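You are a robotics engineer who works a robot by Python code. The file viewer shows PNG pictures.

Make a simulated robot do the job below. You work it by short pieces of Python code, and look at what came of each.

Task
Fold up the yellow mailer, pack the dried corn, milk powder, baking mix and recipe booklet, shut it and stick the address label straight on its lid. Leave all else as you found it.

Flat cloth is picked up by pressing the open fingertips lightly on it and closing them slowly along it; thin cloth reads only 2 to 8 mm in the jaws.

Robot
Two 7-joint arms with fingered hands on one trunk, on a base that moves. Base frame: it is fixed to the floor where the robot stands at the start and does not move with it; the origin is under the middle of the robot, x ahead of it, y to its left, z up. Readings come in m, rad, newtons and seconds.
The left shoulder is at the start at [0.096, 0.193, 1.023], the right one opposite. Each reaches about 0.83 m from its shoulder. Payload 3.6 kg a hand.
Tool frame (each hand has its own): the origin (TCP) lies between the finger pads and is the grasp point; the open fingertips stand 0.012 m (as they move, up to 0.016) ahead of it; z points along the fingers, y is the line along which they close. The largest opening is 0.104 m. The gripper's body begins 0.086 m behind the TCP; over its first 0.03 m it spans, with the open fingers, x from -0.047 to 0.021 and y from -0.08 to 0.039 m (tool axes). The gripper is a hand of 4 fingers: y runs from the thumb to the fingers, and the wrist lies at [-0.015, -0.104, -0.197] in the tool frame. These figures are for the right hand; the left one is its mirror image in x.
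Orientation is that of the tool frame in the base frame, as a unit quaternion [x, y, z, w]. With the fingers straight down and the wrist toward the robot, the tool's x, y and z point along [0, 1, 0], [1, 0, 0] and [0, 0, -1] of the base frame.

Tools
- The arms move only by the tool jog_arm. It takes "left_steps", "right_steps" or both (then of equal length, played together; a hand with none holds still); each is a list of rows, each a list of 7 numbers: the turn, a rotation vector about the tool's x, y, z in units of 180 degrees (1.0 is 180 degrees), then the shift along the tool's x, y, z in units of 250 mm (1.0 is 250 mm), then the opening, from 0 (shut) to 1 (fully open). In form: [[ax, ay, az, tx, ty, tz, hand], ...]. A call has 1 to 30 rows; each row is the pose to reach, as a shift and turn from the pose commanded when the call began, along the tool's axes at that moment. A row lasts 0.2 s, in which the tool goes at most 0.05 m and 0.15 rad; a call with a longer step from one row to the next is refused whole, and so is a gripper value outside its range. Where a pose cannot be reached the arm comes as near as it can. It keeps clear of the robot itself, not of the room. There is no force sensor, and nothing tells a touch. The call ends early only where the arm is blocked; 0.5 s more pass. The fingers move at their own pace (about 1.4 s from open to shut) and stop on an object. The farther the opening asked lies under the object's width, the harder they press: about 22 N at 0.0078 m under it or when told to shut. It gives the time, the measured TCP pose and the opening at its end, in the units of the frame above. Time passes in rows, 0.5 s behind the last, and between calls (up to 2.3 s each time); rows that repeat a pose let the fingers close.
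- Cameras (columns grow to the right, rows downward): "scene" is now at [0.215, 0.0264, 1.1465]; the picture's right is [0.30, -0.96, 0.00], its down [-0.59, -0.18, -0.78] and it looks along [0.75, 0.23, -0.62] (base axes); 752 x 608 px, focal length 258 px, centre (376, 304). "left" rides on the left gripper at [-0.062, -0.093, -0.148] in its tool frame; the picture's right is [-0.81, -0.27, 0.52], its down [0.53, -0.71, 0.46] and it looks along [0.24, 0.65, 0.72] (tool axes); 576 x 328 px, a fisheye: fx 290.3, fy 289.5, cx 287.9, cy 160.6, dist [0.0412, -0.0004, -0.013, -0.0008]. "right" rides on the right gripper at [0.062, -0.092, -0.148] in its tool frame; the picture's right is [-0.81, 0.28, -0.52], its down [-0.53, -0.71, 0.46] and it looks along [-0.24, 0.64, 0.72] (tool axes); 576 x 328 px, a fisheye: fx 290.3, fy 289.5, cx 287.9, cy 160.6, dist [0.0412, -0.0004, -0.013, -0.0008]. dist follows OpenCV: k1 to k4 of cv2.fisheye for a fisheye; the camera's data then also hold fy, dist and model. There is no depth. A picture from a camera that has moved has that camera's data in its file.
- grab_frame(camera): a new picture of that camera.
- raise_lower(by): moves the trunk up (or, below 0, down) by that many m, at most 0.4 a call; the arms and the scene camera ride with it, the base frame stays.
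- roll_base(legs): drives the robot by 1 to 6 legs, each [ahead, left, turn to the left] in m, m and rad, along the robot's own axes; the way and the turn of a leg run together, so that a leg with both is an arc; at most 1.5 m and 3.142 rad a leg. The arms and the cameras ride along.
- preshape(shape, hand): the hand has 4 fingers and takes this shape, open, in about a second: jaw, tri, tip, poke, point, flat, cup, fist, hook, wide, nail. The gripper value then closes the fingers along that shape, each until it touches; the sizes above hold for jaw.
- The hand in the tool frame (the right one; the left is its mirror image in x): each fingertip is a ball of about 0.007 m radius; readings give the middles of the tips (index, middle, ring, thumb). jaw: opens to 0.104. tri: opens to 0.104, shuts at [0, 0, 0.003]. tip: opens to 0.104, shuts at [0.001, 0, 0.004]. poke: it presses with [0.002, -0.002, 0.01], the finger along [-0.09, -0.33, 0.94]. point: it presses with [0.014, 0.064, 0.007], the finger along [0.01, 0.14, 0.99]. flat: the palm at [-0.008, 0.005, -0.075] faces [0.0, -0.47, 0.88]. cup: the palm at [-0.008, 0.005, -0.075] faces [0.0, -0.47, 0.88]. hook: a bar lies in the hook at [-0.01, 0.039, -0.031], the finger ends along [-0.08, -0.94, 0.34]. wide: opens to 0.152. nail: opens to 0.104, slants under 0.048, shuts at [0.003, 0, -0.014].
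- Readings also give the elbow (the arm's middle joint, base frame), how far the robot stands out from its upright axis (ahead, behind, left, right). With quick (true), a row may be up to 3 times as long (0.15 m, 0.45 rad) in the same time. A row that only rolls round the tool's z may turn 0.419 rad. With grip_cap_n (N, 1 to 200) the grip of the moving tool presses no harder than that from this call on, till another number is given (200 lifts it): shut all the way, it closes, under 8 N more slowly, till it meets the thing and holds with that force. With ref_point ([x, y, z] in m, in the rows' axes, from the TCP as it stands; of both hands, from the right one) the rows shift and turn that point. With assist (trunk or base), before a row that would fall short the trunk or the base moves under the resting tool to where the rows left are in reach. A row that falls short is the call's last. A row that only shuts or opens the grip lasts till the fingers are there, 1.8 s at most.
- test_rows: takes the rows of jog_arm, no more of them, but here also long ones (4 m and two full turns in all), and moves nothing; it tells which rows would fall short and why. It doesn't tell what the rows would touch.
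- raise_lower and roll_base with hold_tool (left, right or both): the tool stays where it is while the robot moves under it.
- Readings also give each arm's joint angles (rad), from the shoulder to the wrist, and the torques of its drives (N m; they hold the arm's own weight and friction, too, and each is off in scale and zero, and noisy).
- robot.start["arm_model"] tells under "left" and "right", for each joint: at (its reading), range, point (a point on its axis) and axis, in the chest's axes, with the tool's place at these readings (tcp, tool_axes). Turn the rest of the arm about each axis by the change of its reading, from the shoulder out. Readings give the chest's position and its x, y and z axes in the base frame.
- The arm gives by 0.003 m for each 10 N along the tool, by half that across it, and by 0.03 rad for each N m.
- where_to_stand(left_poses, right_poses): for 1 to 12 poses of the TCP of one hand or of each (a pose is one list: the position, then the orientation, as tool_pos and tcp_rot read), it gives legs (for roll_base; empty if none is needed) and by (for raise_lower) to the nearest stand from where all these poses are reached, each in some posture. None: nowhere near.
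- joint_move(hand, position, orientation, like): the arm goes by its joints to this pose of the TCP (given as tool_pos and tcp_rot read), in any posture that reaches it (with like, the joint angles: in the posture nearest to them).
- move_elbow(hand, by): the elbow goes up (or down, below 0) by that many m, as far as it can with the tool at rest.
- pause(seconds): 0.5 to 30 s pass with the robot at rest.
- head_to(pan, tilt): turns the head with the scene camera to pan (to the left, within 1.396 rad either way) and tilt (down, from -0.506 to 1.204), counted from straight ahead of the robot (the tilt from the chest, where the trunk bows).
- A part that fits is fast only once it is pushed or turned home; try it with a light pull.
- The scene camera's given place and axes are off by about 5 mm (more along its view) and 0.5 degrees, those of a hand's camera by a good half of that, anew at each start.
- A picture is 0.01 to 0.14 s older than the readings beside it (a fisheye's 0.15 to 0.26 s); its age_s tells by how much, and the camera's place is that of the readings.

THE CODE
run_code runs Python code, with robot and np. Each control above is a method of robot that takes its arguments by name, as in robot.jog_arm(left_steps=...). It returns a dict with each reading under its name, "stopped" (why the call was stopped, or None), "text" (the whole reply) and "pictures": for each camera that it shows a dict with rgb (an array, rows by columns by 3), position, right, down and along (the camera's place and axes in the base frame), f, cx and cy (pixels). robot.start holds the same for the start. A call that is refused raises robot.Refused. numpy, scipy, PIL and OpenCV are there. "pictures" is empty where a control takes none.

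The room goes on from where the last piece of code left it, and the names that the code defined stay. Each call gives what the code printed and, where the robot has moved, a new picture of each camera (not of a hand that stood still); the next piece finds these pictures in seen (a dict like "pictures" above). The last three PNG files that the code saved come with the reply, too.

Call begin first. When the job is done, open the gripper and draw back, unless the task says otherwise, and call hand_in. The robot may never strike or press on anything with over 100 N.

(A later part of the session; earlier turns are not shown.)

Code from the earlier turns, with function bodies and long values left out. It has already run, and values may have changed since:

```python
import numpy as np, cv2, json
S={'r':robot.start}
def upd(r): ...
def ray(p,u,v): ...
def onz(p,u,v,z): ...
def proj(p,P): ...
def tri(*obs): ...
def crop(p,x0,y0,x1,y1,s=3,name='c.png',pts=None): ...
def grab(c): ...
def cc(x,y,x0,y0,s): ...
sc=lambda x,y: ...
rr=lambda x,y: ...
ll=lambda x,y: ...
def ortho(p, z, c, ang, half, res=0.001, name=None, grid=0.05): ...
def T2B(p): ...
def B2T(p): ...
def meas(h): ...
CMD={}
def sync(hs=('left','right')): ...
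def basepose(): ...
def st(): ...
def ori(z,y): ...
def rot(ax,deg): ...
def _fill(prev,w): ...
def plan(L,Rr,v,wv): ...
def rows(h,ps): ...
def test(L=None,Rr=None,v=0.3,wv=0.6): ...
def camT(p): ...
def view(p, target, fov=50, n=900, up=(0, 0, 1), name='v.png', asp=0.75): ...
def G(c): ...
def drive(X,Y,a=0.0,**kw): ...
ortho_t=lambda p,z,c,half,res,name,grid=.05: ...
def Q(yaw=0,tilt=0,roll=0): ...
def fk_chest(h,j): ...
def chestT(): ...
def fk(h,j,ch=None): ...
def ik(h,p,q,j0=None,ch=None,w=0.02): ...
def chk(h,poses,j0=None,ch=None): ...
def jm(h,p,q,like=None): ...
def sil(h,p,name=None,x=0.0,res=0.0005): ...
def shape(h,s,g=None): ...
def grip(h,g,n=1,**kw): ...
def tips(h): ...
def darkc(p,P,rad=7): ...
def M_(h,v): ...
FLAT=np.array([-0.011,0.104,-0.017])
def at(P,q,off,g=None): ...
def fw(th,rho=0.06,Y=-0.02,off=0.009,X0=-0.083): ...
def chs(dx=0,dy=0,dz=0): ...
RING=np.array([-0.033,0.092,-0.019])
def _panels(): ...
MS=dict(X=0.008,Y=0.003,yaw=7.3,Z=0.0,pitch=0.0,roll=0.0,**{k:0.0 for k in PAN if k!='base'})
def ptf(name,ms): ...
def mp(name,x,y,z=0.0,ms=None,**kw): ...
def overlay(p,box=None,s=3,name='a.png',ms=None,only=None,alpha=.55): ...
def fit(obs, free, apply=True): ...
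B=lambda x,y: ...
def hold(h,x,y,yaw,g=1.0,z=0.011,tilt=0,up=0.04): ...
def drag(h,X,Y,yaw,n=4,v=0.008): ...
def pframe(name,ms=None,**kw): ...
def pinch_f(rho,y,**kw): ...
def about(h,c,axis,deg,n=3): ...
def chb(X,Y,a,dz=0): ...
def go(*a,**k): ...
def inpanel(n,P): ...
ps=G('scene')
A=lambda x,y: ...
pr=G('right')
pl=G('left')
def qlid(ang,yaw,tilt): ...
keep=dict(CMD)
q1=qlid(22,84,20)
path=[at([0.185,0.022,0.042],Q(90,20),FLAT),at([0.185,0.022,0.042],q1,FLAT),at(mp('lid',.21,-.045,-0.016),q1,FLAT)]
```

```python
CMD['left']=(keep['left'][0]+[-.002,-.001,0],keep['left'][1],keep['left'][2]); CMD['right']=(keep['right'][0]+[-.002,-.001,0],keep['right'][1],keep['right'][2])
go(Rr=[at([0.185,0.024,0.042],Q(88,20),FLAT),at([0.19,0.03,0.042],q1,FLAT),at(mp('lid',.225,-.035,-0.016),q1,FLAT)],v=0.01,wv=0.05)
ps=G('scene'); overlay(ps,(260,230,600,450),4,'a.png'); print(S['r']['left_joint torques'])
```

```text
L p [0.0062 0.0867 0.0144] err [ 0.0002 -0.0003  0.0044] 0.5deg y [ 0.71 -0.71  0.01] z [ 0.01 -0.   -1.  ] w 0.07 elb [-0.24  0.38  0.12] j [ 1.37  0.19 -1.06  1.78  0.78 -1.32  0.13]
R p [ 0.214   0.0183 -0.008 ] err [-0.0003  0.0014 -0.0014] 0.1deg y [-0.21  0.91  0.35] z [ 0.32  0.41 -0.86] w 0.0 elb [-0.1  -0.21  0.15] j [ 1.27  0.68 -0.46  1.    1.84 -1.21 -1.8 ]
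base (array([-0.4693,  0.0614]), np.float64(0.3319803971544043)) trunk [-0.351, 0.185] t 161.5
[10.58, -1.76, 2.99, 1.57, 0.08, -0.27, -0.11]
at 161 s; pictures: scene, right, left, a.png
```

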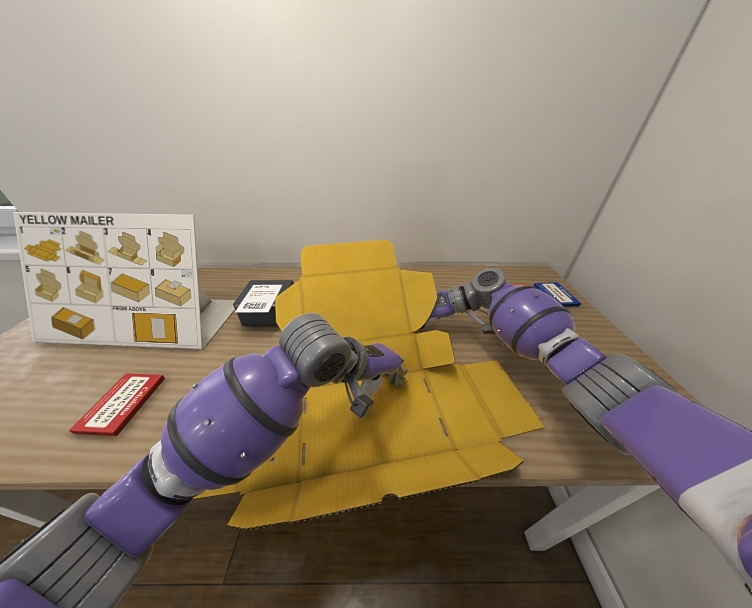

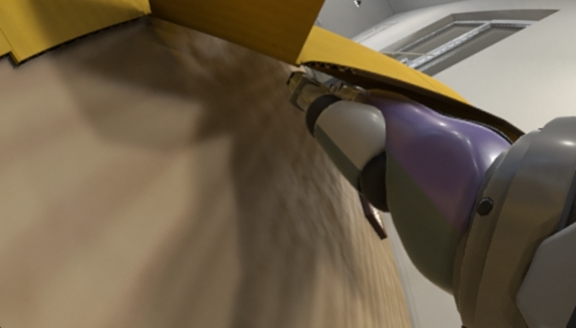

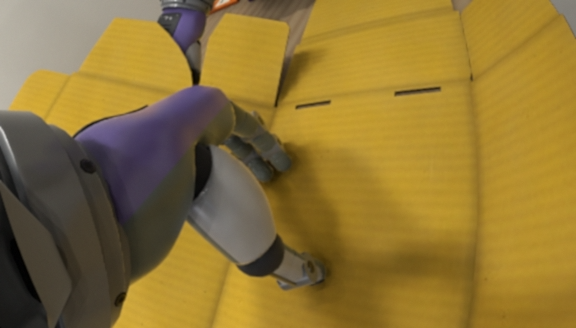

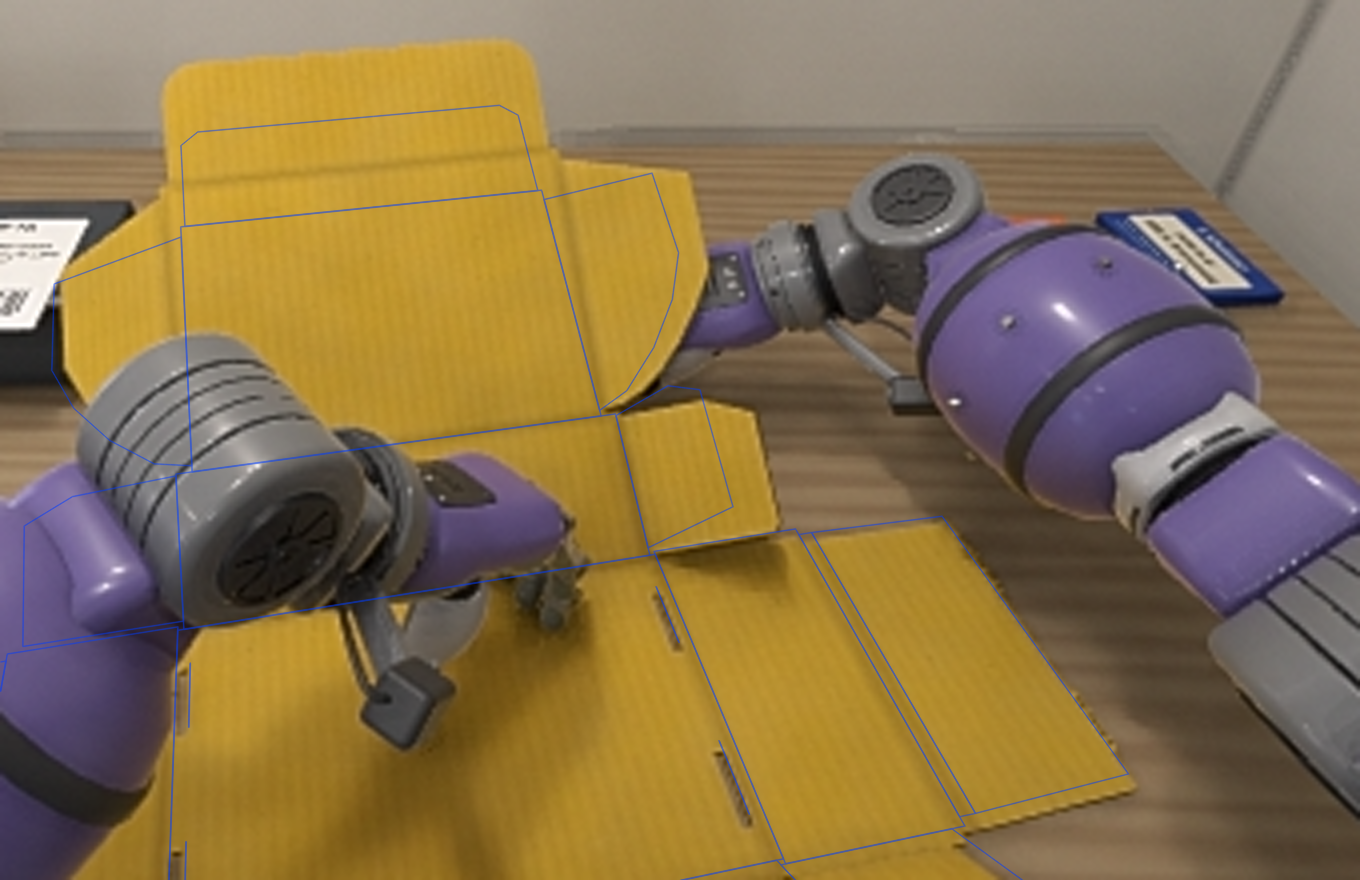

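```python
THUMB=np.array(S['r']['right_fingertips'][3]); print(THUMB,inpanel('b',tips('right')))
MS.update(X=-0.026,ebR=45,dR=20,lid=0)
def bw(th,rho=0.10,y=-0.07,off=-0.011): return mp('b',.08+rho,y,off,b=th)
path=[at(bw(t),qlid(r_,y_,20),THUMB) for t,r_,y_ in[(36,24,86),(48,28,88),(60,32,90),(72,35,92)]]
for w in path: print('cam',w[0]+w[1].apply([.062,-.092,-.148]))
chk('right',path)
go(Rr=path,v=0.01,wv=0.05); MS.update(b=72)
ps=G('scene'); overlay(ps,(200,130,600,480),3,'a.png'); print(S['r']['left_joint torques'])
```

```text
[ 0.0404  0.0564 -0.0471] [[ 0.1994 -0.04   -0.0152]
 [ 0.222  -0.0314 -0.0198]
 [ 0.2426 -0.0459 -0.0248]
 [ 0.1669 -0.0829 -0.0057]]
cam [ 0.1357 -0.1163  0.0789]
cam [ 0.1273 -0.119   0.0954]
cam [ 0.1156 -0.1221  0.1095]
cam [ 0.1015 -0.1254  0.1214]
r [0.218 0.034 0.01 ] e 0.0000 0.0 j [ 1.32  0.67 -0.48  1.02  1.82 -1.22 -1.78] marg 0.79 elb [-0.09 -0.21  0.15] wr [ 0.19 -0.14  0.15]
r [0.21  0.034 0.032] e 0.0000 0.0 j [ 1.28  0.72 -0.46  1.15  1.82 -1.2  -1.77] marg 0.81 elb [-0.1  -0.22  0.15] wr [ 0.18 -0.14  0.17]
r [0.198 0.033 0.051] e 0.0000 0.0 j [ 1.23  0.77 -0.43  1.29  1.82 -1.17 -1.76] marg 0.84 elb [-0.11 -0.24  0.15] wr [ 0.16 -0.14  0.19]
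r [0.182 0.032 0.066] e 0.0000 0.0 j [ 1.18  0.82 -0.41  1.42  1.82 -1.15 -1.74] marg 0.86 elb [-0.12 -0.26  0.15] wr [ 0.15 -0.14  0.2 ]
L p [0.0052 0.0869 0.0133] err [-0.0008 -0.0001  0.0033] 0.6deg y [ 0.7  -0.71  0.01] z [ 0.01 -0.   -1.  ] w 0.0701 elb [-0.24  0.37  0.11] j [ 1.37  0.19 -1.06  1.79  0.78 -1.32  0.13]
R p [0.1828 0.0332 0.0664] err [0.0006 0.0017 0.0004] 0.3deg y [-0.39  0.88  0.26] z [ 0.45  0.44 -0.78] w 0.0958 elb [-0.12 -0.25  0.15] j [ 1.18  0.81 -0.4   1.42  1.81 -1.16 -1.74]
base (array([-0.4693,  0.0614]), np.float64(0.3319803971544043)) trunk [-0.351, 0.185] t 164.4
[11.8, -1.77, 3.43, 0.78, -0.27, -0.25, 0.0]
at 164 s; pictures: scene, right, a.png
```

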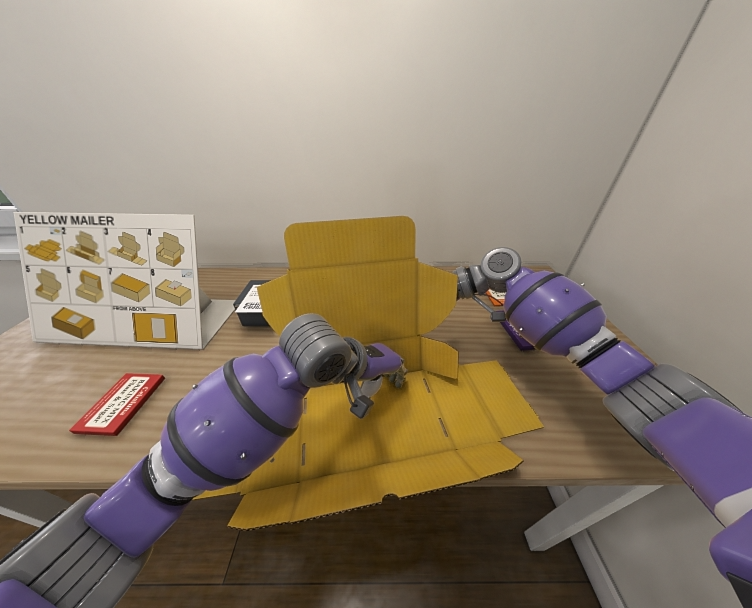

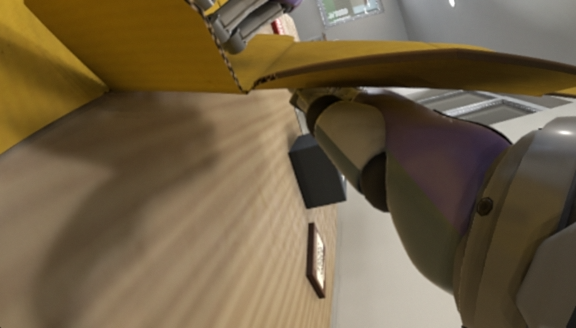

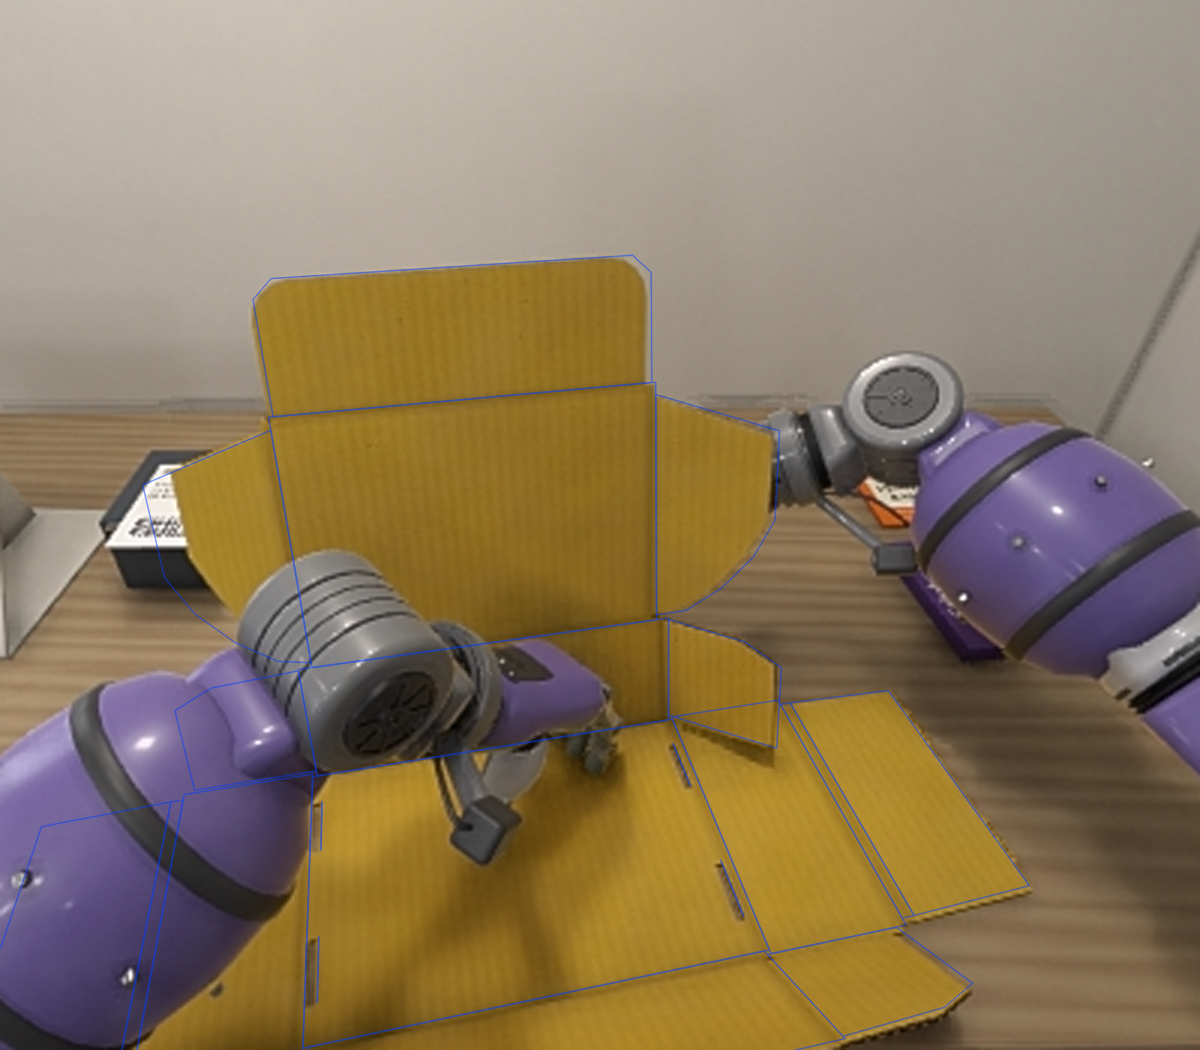

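```python
go(Rr=[at(bw(t),qlid(r_,y_,20),THUMB) for t,r_,y_ in[(60,32,90),(44,28,88)]],v=0.012,wv=0.05,show=False)
MS.update(b=45); ps=G('scene'); overlay(ps,(200,130,600,480),2,'a.png')
go(L=[(CMD['left'][0]+[0,0,0.025],)],show=False)
hold('left',-0.042,-0.045,-42,g=0.35,z=0.009,up=0.035)
go(Rr=[at(bw(t),qlid(r_,y_,20),THUMB) for t,r_,y_ in[(60,32,90),(72,35,92),(84,35,94),(94,35,96)]],v=0.01,wv=0.05); MS.update(b=94,ebR=50)
ps=G('scene'); overlay(ps,(200,130,600,480),3,'b.png'); print(S['r']['left_joint torques'])
```

```text
L p [-0.0595  0.0486  0.0126] err [-0.0006  0.0013  0.0036] 0.5deg y [ 0.85 -0.52  0.  ] z [-0.   -0.01 -1.  ] w 0.0364 elb [-0.26  0.35  0.08] j [ 1.26  0.13 -1.16  2.03  0.46 -1.53  0.54]
R p [0.1458 0.0304 0.0757] err [-0.001   0.0025 -0.0005] 0.4deg y [-0.44  0.87  0.22] z [ 0.43  0.43 -0.79] w 0.0958 elb [-0.13 -0.28  0.16] j [ 1.12  0.89 -0.39  1.59  1.82 -1.15 -1.67]
base (array([-0.4693,  0.0614]), np.float64(0.3319803971544043)) trunk [-0.351, 0.185] t 171.1
[9.12, -3.14, 2.31, 0.7, -0.02, -0.23, -0.14]
at 171 s; pictures: scene, right, left, a.png, b.png
```

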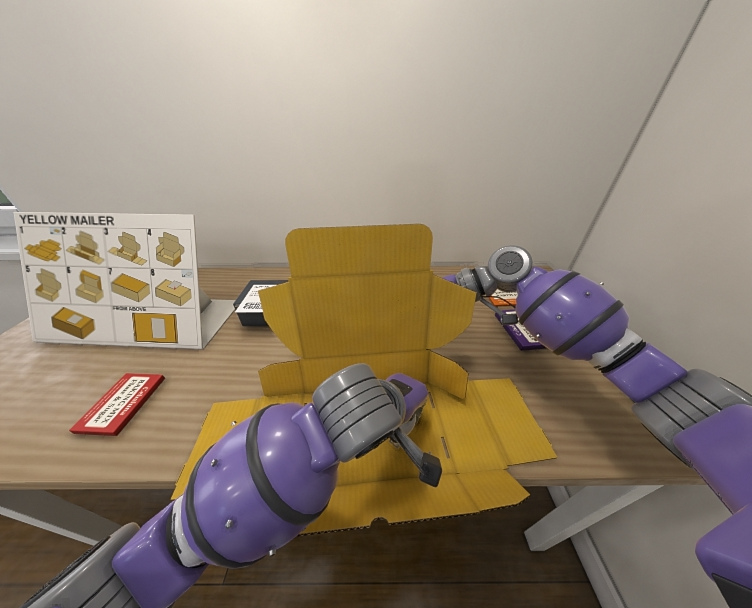

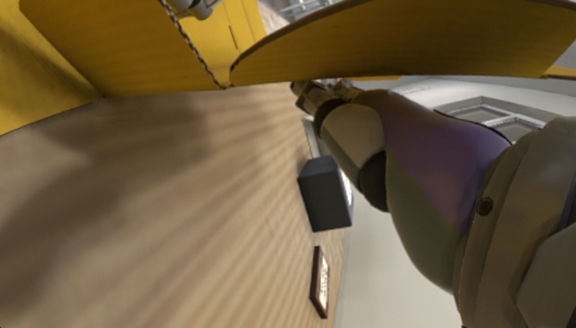

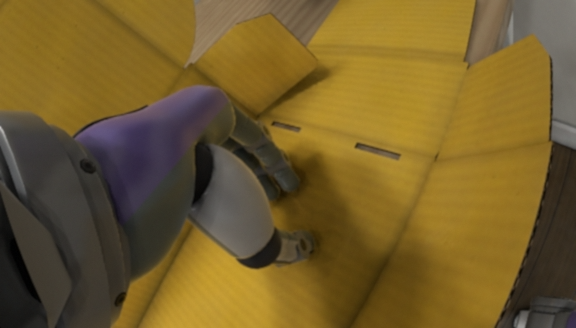

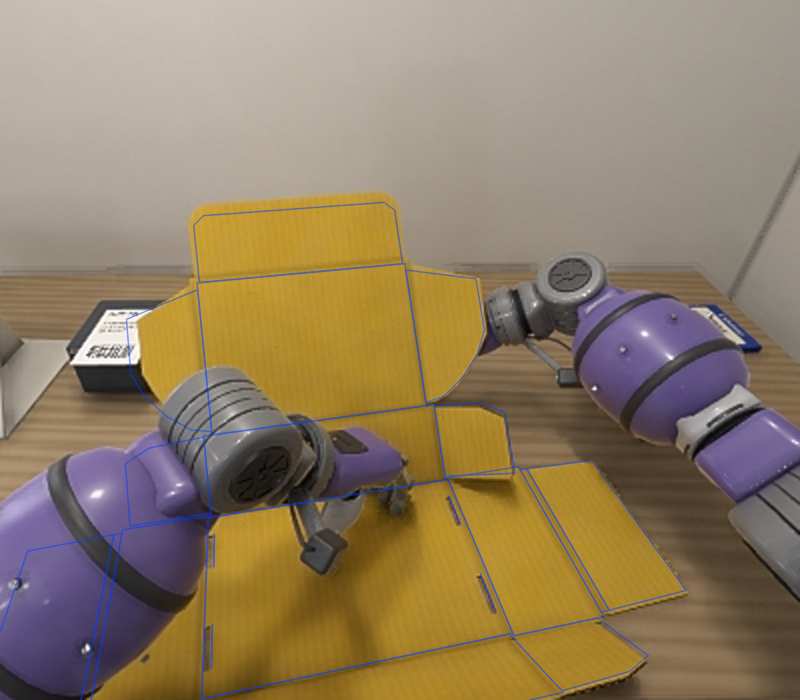

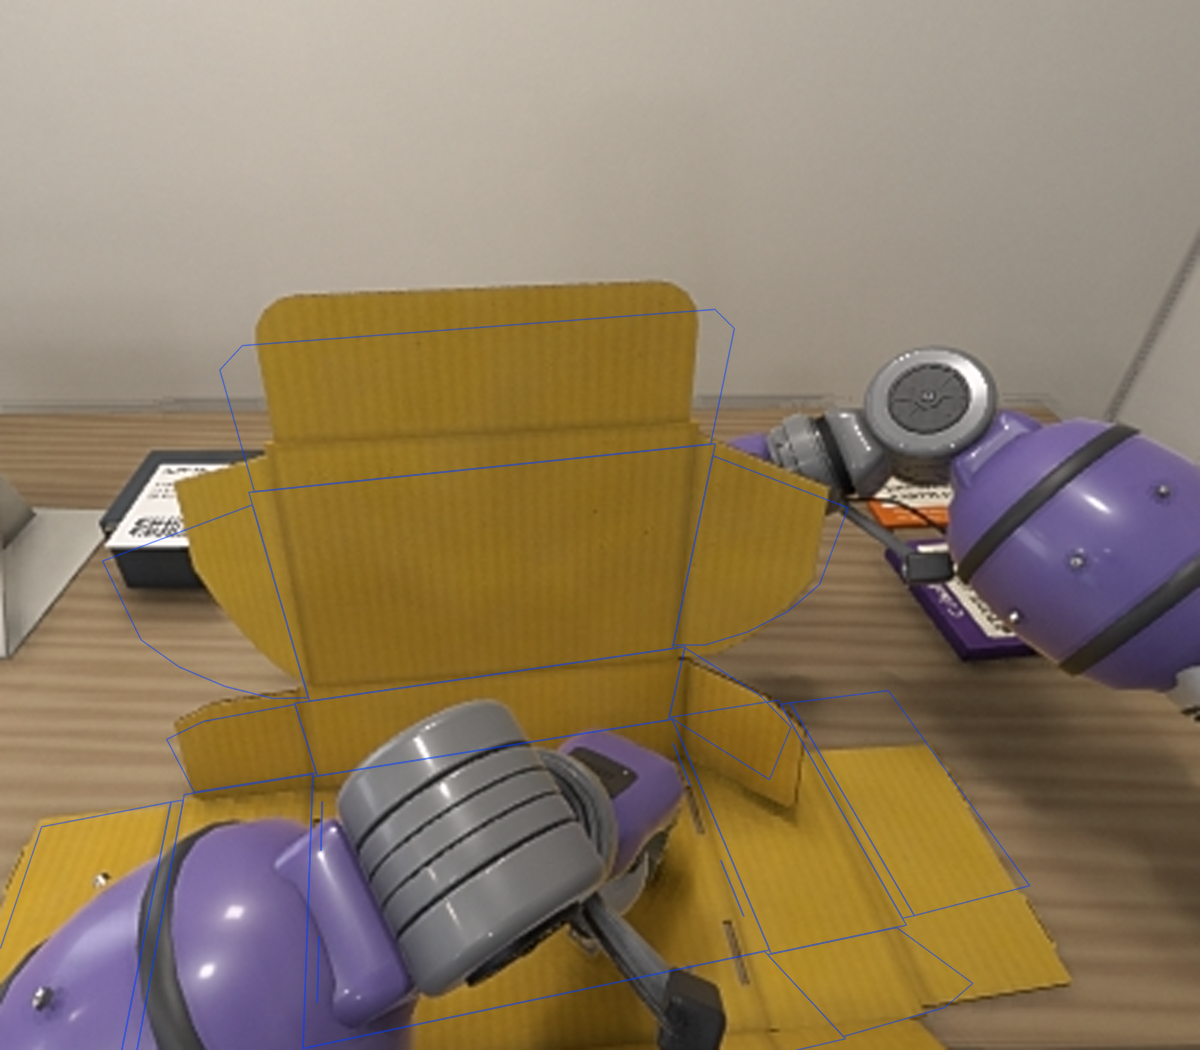

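```python
A=lambda x,y:(ps,*cc(x,y,200,130,3)); pl=G('left')
MS.update(b=80,dL=-25)
fit([(*A(1070,982),'iR',-.075,-.2905),(*A(921,745),'iR',.075,-.2905),(*A(694,810),'base',.043,-.1185),(*A(735,952),'base',-.043,-.1185),(*A(178,482),'dL',.289,.187),(*A(826,490),'dR',.289,-.187),(*A(266,303),'t',.39,.107),(*A(690,288),'t',.39,-.107),
 (*A(797,805),'ebR',.084,-.199),(*A(174,724),'ebL',.144,.199),(*A(682,658),'b',.16,-.122),(ps,530,494,'efR',-.144,-.199),(ps,173,498,'iL',-.075,.2905),(pl,286,127,'base',.043,-.1185),(pl,378,151,'base',-.043,-.1185),(pl,318,63,'ebR',.084,-.199),(pl,271,14,'ebR',.144,-.199),(pl,534,37,'efR',-.144,-.199)],['X','Y','yaw','f','ebR','dR','dL','b','lid'])
print(inpanel('b',tips('right')),inpanel('base',tips('left')),S['r']['right_joint torques'],S['r']['left_joint torques'])
```

```text
{'X': -0.0489, 'Y': 0.1047, 'yaw': 5.4329, 'f': 36.6584, 'ebR': 46.9881, 'dR': 32.0611, 'dL': -28.4613, 'b': 76.5753, 'lid': 0.7958} res [-2.6 -1.5  0.3 -0.1 -1.4 -0.6 -1.4 -1.3 -1.  -2.2 -0.4 -0.2 -2.5 -1.1 -0.7 -1.1 -2.4  1.3 -0.7 -1.5  1.9  0.4 -2.   1.8 -1.8 -0.1 -2.1 -0.9 -1.9
 -1.5  3.  -0.1 -0.5 -3.7  3.9 -3.8]
[[ 0.1963 -0.0167 -0.0242]
 [ 0.2102 -0.001  -0.0383]
 [ 0.2258 -0.008  -0.057 ]
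 [ 0.1856 -0.0661 -0.0084]] [[-0.0021 -0.0728  0.0072]
 [ 0.0096 -0.0601  0.0066]
 [ 0.0218 -0.049   0.0102]
 [-0.0347 -0.0394  0.0081]] [10.46, 7.54, 4.53, 1.33, 1.11, 0.05, 0.02] [9.12, -3.14, 2.31, 0.7, -0.02, -0.23, -0.14]
at 171 s; pictures: none, as the robot has not moved
```

```python
def jac(h,P):
    _,_,pts,axs=fk(h,S['r'][h+'_joint angles']); return np.cross(axs,np.array(P)-pts)
def torq(h,n=3):
    return np.mean([upd(robot.pause(seconds=.5))[h+'_joint torques'] for _ in range(n)],0)
J=jac('right',tips('right')[3]); t1=torq('right'); print(t1)
p,q,g=CMD['right']; d=rot('z',5).apply([1,0,0.])
for s in(0.015,0.03,0.045,0.06):
    go(Rr=[(p+d*s+[0,0,-s*.4],)],v=0.008,show=False); t=torq('right'); print(s,t)
print(J.round(3))
ps=G('scene'); overlay(ps,(150,130,600,560),2,'a.png',dict(MS,b=49));
```

```text
[10.1933  8.4333  5.13    1.4067  0.9633  0.1533  0.06  ]
0.015 [11.3467  7.9267  5.5767  1.7067  1.1433  0.4933  0.17  ]
0.03 [11.74    7.3767  5.1567  1.4033  1.0133  0.5033  0.1   ]
0.045 [12.4233  7.2433  5.1667  1.8567  0.98    0.54    0.1167]
0.06 [13.3067  6.8167  4.6967  1.77    0.9033  0.4933  0.11  ]
[[ 0.203  0.069  0.427]
 [ 0.136 -0.386 -0.007]
 [ 0.212 -0.091  0.336]
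 [-0.234  0.17   0.155]
 [-0.11   0.079  0.176]
 [ 0.186  0.095  0.079]
 [-0.004  0.033  0.056]]
at 184 s; pictures: scene, right, a.png
```

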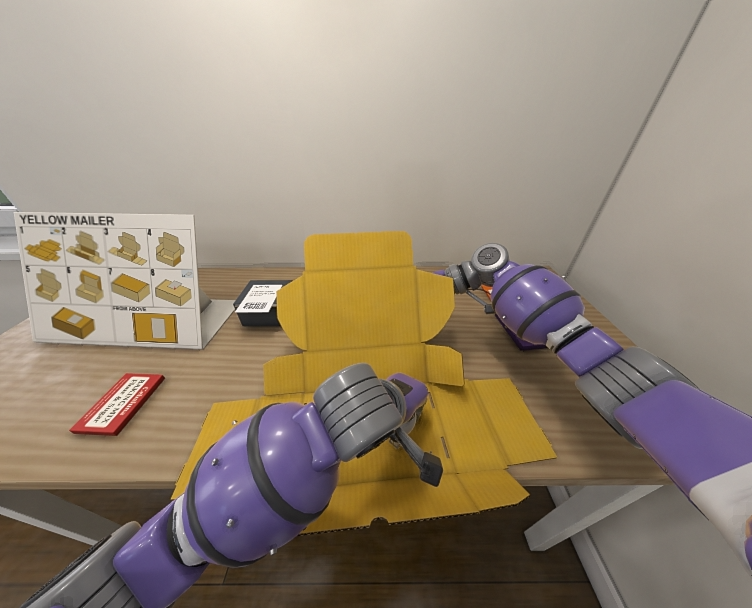

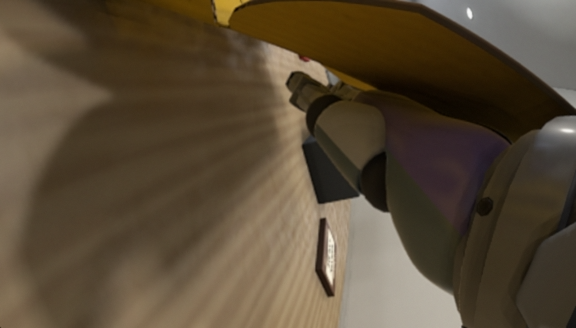

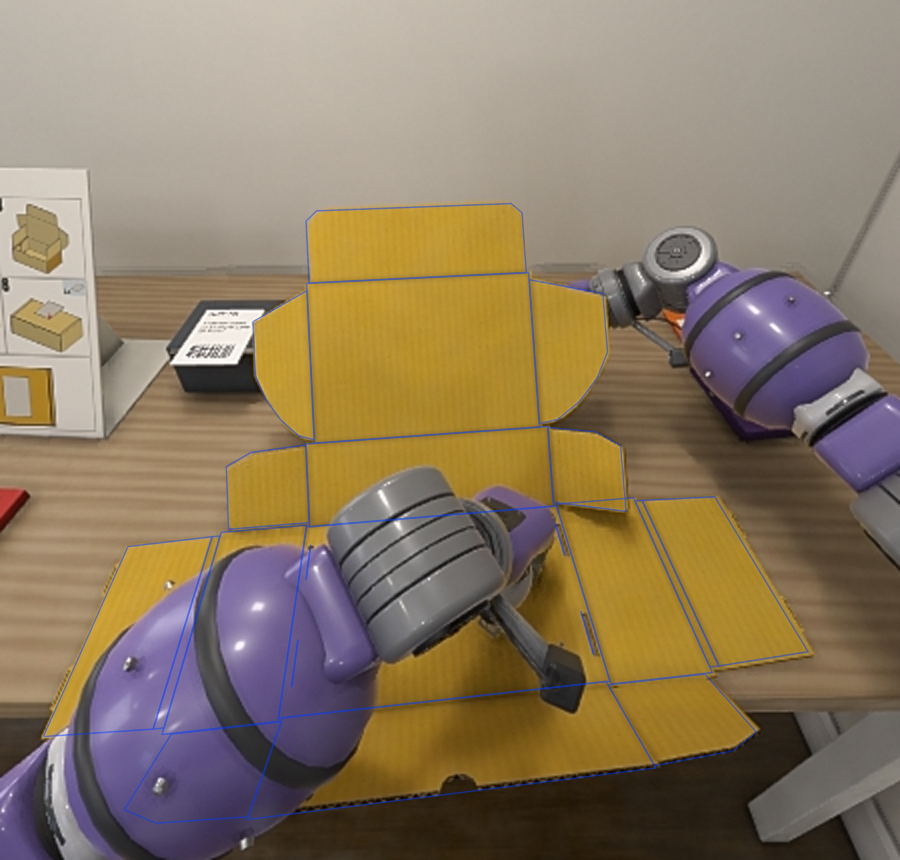

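```python
MS.update(b=49)
FL=M_('left',FLAT)
go(L=[(CMD['left'][0]+[0,0,0.05],),([-0.10,0.07,0.12],Q(0,0))],show=False)
shape('left','flat'); print(S['r']['left_fingertips'])
FL=np.array(S['r']['left_fingertips'][1])
ql=Q(MS['yaw']-8,-6)
path=[at(mp('base',0.04,-0.02,0.05),ql,FL),at(mp('base',0.062,-0.02,0.02),ql,FL),at(mp('base',0.066,-0.02,0.005),ql,FL)]
chk('left',path); go(L=path,v=0.015); print(inpanel('base',tips('left')),S['r']['left_joint torques'])
```

```text
[[-0.0106, 0.0925, -0.0197], [0.0116, 0.1008, -0.0139], [0.0318, 0.0901, -0.0177], [-0.0455, 0.0543, -0.0464]]
l [-0.109  0.082  0.049] e 0.0000 0.0 j [ 1.65  0.16 -1.45  2.23  0.65 -1.85  1.44] marg 0.16 elb [-0.2   0.38  0.18] wr [-0.19  0.1   0.26]
l [-0.087  0.084  0.019] e 0.0000 0.0 j [ 1.63  0.19 -1.49  2.13  0.6  -1.74  1.39] marg 0.27 elb [-0.2   0.38  0.17] wr [-0.17  0.1   0.23]
l [-0.083  0.084  0.004] e 0.0000 0.0 j [ 1.61  0.19 -1.52  2.1   0.57 -1.7   1.38] marg 0.31 elb [-0.21  0.39  0.17] wr [-0.17  0.1   0.21]
L p [-0.0826  0.0846  0.0035] err [ 0.0008  0.0006 -0.0007] 0.1deg y [ 0.99 -0.05 -0.1 ] z [-0.1   0.   -0.99] w 0.0 elb [-0.19  0.39  0.21] j [ 1.75  0.2  -1.64  2.1   0.64 -1.6   1.5 ]
R p [0.2057 0.0343 0.0528] err [-0.0009  0.0012  0.0006] 0.4deg y [-0.45  0.87  0.22] z [ 0.44  0.43 -0.79] w 0.0958 elb [-0.09 -0.23  0.16] j [ 1.3   0.74 -0.45  1.22  1.78 -1.26 -1.87]
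base (array([-0.4693,  0.0614]), np.float64(0.3319803971544043)) trunk [-0.351, 0.185] t 189.0
[[ 0.0605 -0.0427  0.0159]
 [ 0.0725 -0.0212  0.0095]
 [ 0.0685  0.0005  0.0143]
 [ 0.0195 -0.065   0.0414]] [13.22, -2.36, 6.31, 1.7, -0.61, 0.13, 0.01]
at 189 s; pictures: scene, left
```

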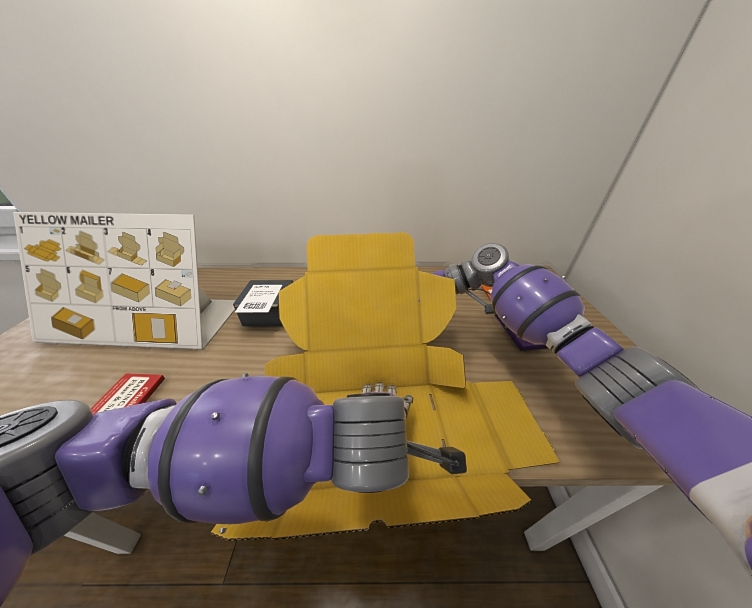

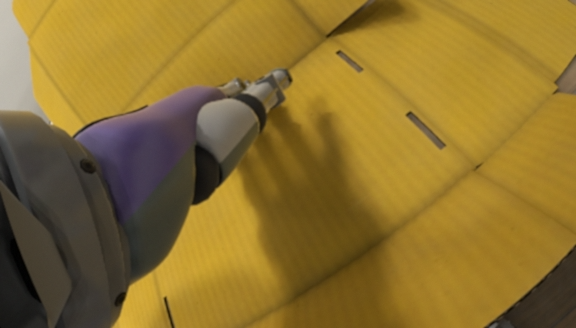

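```python
go(L=[(CMD['left'][0]+[0.027,0,-0.001],)],Rr=[(CMD['right'][0]+[0.025,0.03,0],)],v=0.006,show=False)
MS.update(X=-0.025)
go(Rr=[at(bw(t,y=-0.03,rho=.115),qlid(r_,y_,20),THUMB) for t,r_,y_ in[(60,32,92),(72,35,94),(84,35,96),(97,35,98)]],v=0.008,wv=0.05); MS.update(b=97)
ps=G('scene'); overlay(ps,(170,150,600,540),3,'b.png'); print(inpanel('base',tips('left')))
```

```text
L p [-0.0578  0.0841  0.0042] err [-0.0015  0.0001  0.001 ] 0.7deg y [ 0.99 -0.05 -0.09] z [-0.09  0.   -1.  ] w 0.0 elb [-0.19  0.39  0.21] j [ 1.76  0.18 -1.62  2.02  0.65 -1.55  1.45]
R p [0.1311 0.0593 0.0904] err [ 0.0007  0.001  -0.0014] 0.4deg y [-0.38  0.9   0.21] z [ 0.47  0.38 -0.8 ] w 0.0958 elb [-0.13 -0.28  0.16] j [ 1.12  0.91 -0.44  1.75  1.69 -1.05 -1.45]
base (array([-0.4693,  0.0614]), np.float64(0.3319803971544043)) trunk [-0.351, 0.185] t 194.6
[[ 0.0611 -0.0434  0.0177]
 [ 0.073  -0.0228  0.0109]
 [ 0.0692 -0.0002  0.0162]
 [ 0.0198 -0.0655  0.0428]]
at 195 s; pictures: scene, right, left, b.png
```

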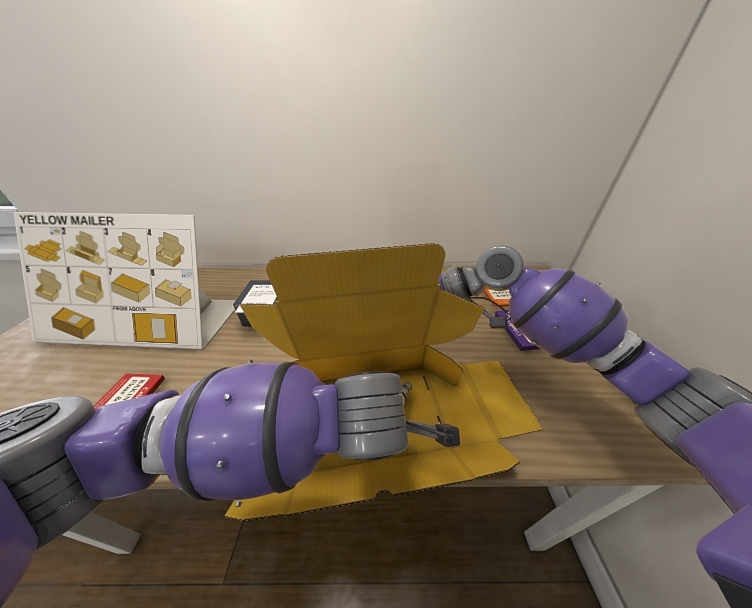

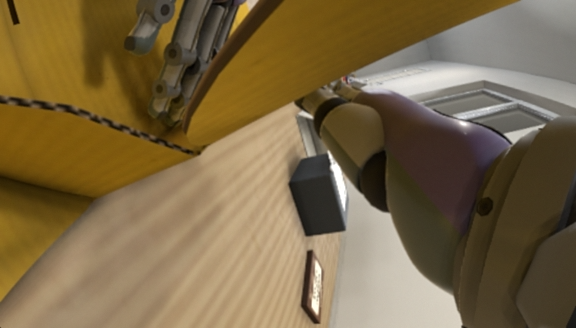

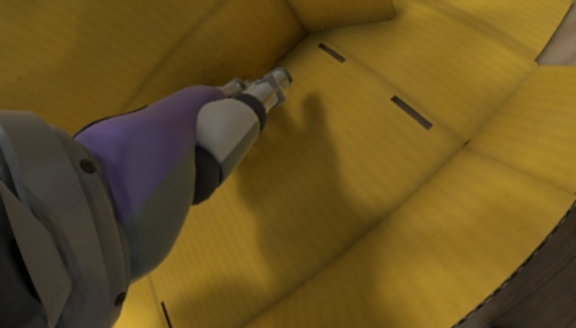

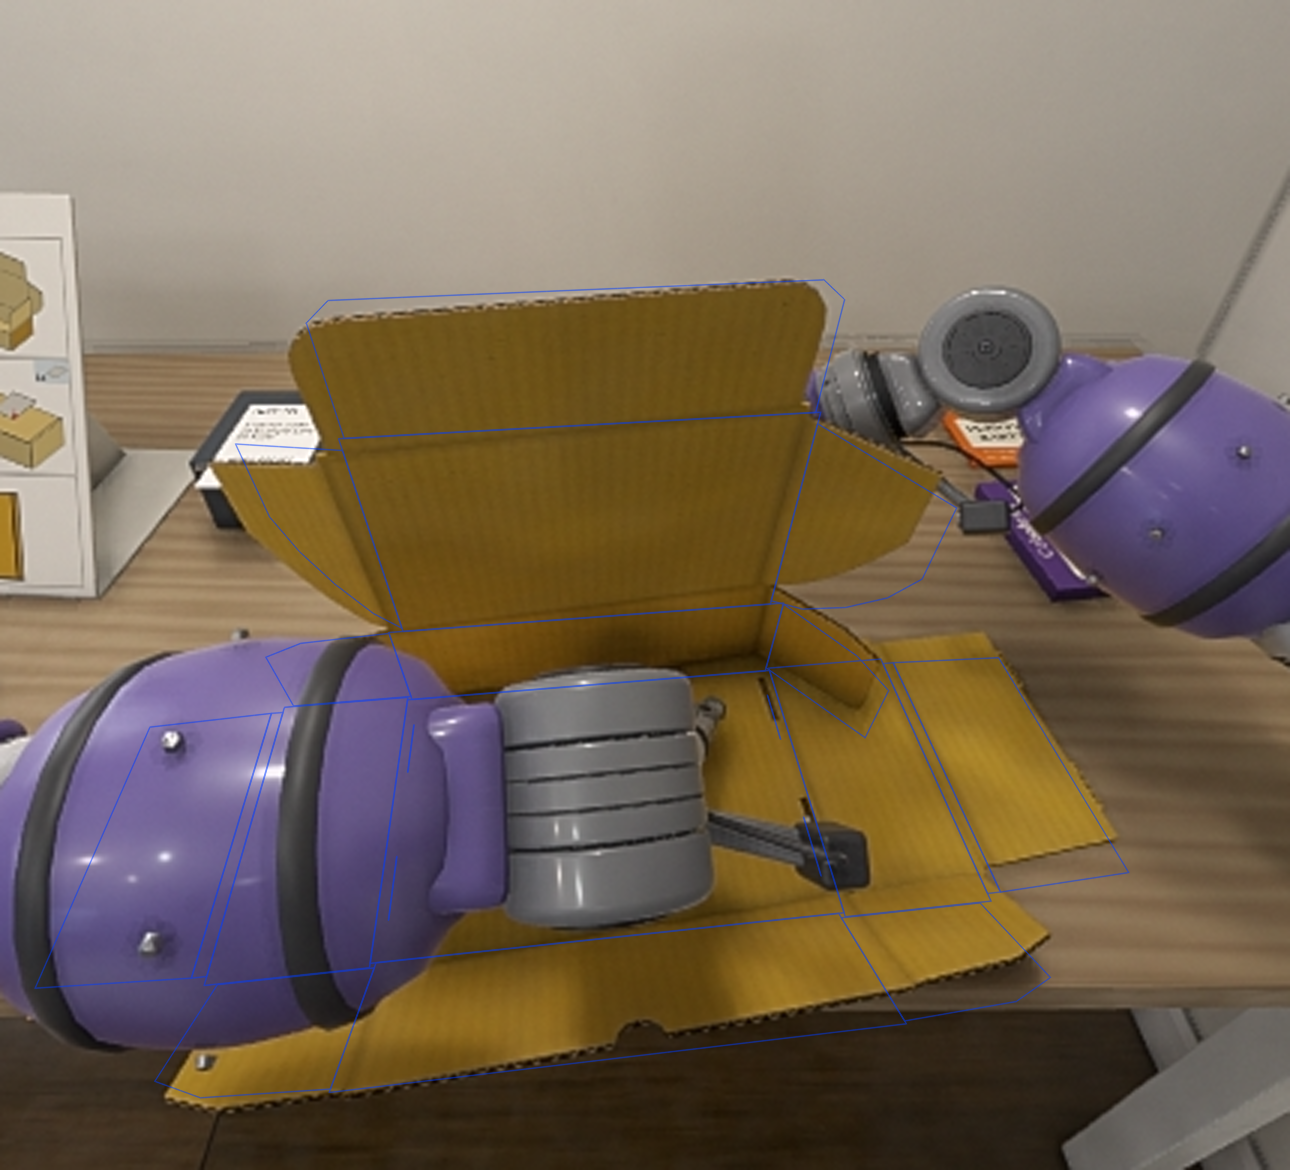

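```python
A=lambda x,y:(ps,*cc(x,y,170,150,3)); pl=G('left')
fit([(*A(1117,838),'iR',-.075,-.2905),(*A(983,633),'iR',.075,-.2905),(*A(769,698),'base',.043,-.1185),(*A(213,463),'dL',.289,.187),(*A(941,478),'dR',.289,-.187),(*A(296,332),'t',.39,.107),(*A(815,284),'t',.39,-.107),
 (*A(864,708),'ebR',.084,-.199),(*A(774,586),'b',.16,-.122),(*A(1050,933),'efR',-.144,-.199),(*A(165,1098),'efL',-.144,.199),(pl,332,53,'base',.043,-.1185),(pl,411,112,'base',-.043,-.1185),(pl,394,17,'ebR',.084,-.199)],['X','Y','yaw','f','ebR','dR','dL','b','lid'])
go(Rr=[at(bw(MS['b']-3,y=-0.04,rho=.072),qlid(35,98,20),THUMB),at(bw(110,y=-0.04,rho=.072),qlid(30,100,20),THUMB)],v=0.004,wv=0.03); robot.pause(seconds=3)
ps=G('scene'); overlay(ps,(330,230,600,480),4,'b.png',dict(MS,b=110,ebR=10)); print(inpanel('base',tips('left')),S['r']['right_joint torques'])
```

```text
{'X': -0.0196, 'Y': 0.1072, 'yaw': 8.8664, 'f': 36.452, 'ebR': 40.4572, 'dR': 21.9859, 'dL': -25.6127, 'b': 96.9698, 'lid': 3.1043} res [-3.4 -2.3 -3.   0.  -2.4  0.9 -0.9 -0.9 -0.3  0.   0.6 -2.5  3.6  1.2 -2.7 -0.5 -2.   0.9 -3.   0.5 -0.2 -0.2  1.4  1.7  1.1 -1.1  3.5 -1. ]
L p [-0.0586  0.0833  0.0036] err [-0.0022 -0.0007  0.0004] 0.9deg y [ 0.99 -0.05 -0.09] z [-0.09  0.   -1.  ] w 0.0 elb [-0.19  0.39  0.21] j [ 1.76  0.18 -1.62  2.02  0.64 -1.56  1.45]
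R p [0.1301 0.0597 0.0431] err [ 0.0031 -0.0002  0.0011] 0.9deg y [-0.44  0.87  0.22] z [ 0.36  0.4  -0.85] w 0.0958 elb [-0.12 -0.26  0.15] j [ 1.14  0.83 -0.48  1.57  1.75 -1.16 -1.59]
base (array([-0.4693,  0.0614]), np.float64(0.3319803971544043)) trunk [-0.351, 0.185] t 198.8
[[ 0.0517 -0.0494  0.0174]
 [ 0.0649 -0.0295  0.0107]
 [ 0.0624 -0.0067  0.016 ]
 [ 0.0091 -0.069   0.0424]] [7.92, 5.33, 2.2, 3.38, 1.39, -1.48, -0.21]
at 202 s; pictures: scene, right, b.png
```

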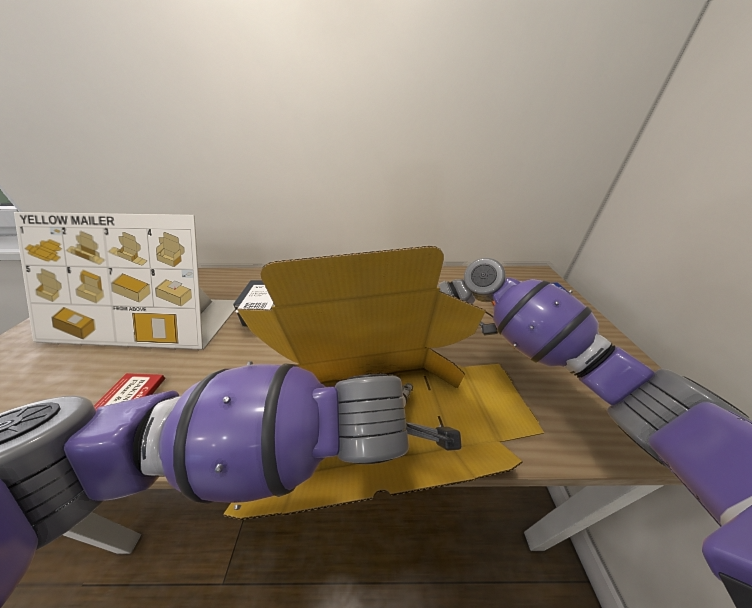

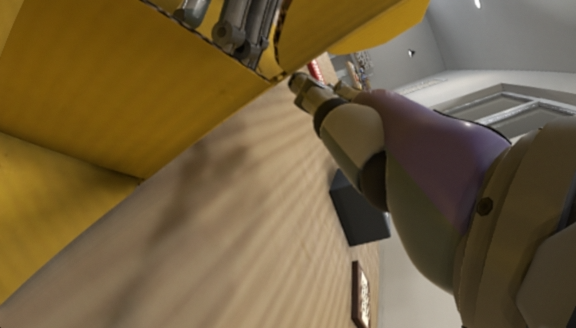

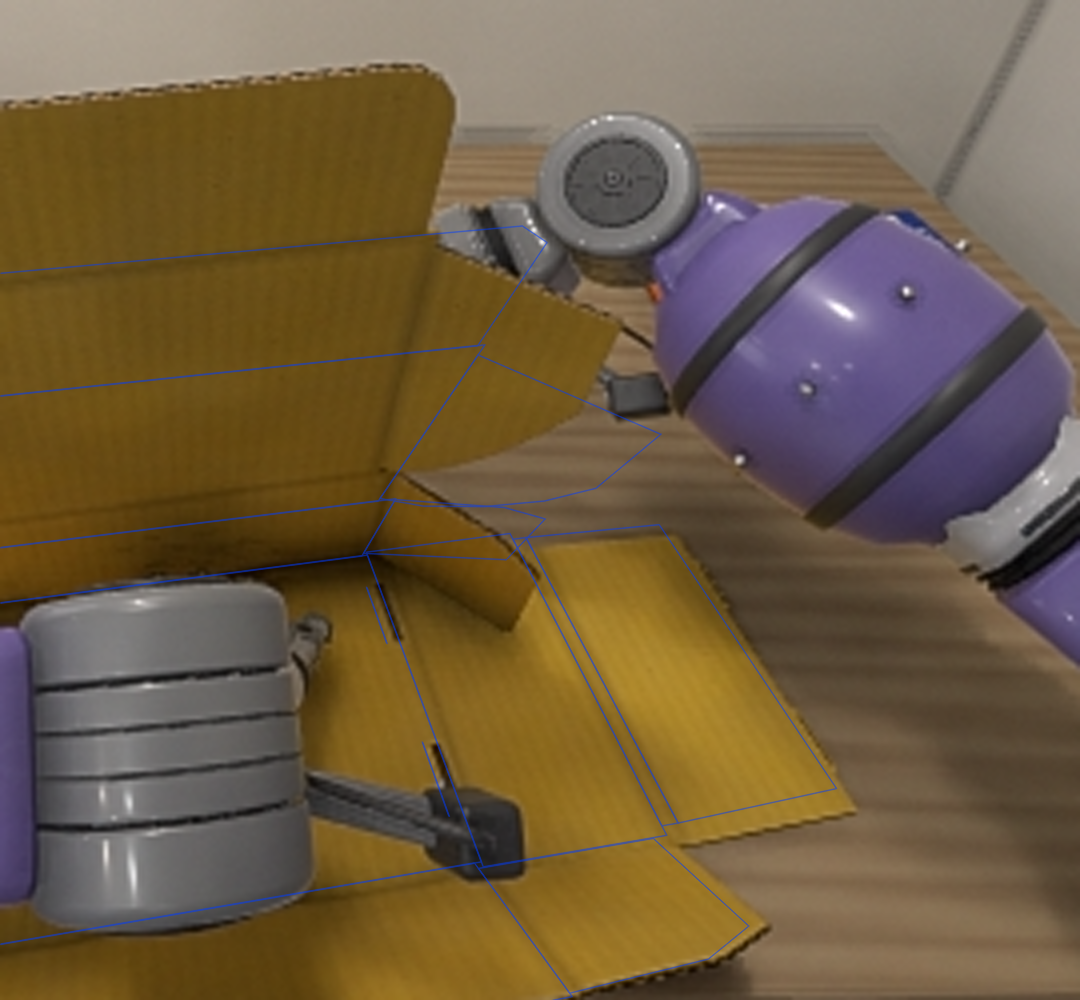

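```python
go(Rr=[at(bw(95,y=-0.04,rho=.08),qlid(30,98,20),THUMB),at(bw(55,y=-0.05,rho=.085),qlid(20,92,18),THUMB)],v=0.008,wv=0.03,show=False)
qe=Q(MS['yaw']+72,10)
go(Rr=[at(mp('base',0.17,-0.20,0.06),Q(MS['yaw']+80,14),RING),at(mp('base',0.12,-0.235,0.06),qe,RING),at(mp('base',0.02,-0.225,0.055),qe,RING)],v=0.02)
ps=G('scene'); overlay(ps,(230,180,600,500),3,'b.png',dict(MS,b=73,lid=0));
```

```text
L p [-0.0566  0.0846  0.0036] err [-0.0003  0.0006  0.0004] 0.2deg y [ 0.99 -0.05 -0.1 ] z [-0.1   0.   -0.99] w 0.0 elb [-0.19  0.39  0.2 ] j [ 1.76  0.18 -1.61  2.01  0.66 -1.56  1.44]
R p [-0.0119 -0.1916  0.0228] err [-0.0003  0.0014 -0.    ] 0.4deg y [0.15 0.97 0.17] z [ 0.02  0.17 -0.99] w 0.0958 elb [-0.23 -0.39  0.39] j [ 0.78  1.87 -0.92  1.86  2.88 -0.74 -1.9 ]
base (array([-0.4693,  0.0614]), np.float64(0.3319803971544043)) trunk [-0.351, 0.185] t 209.7
at 210 s; pictures: scene, right, left, b.png
```

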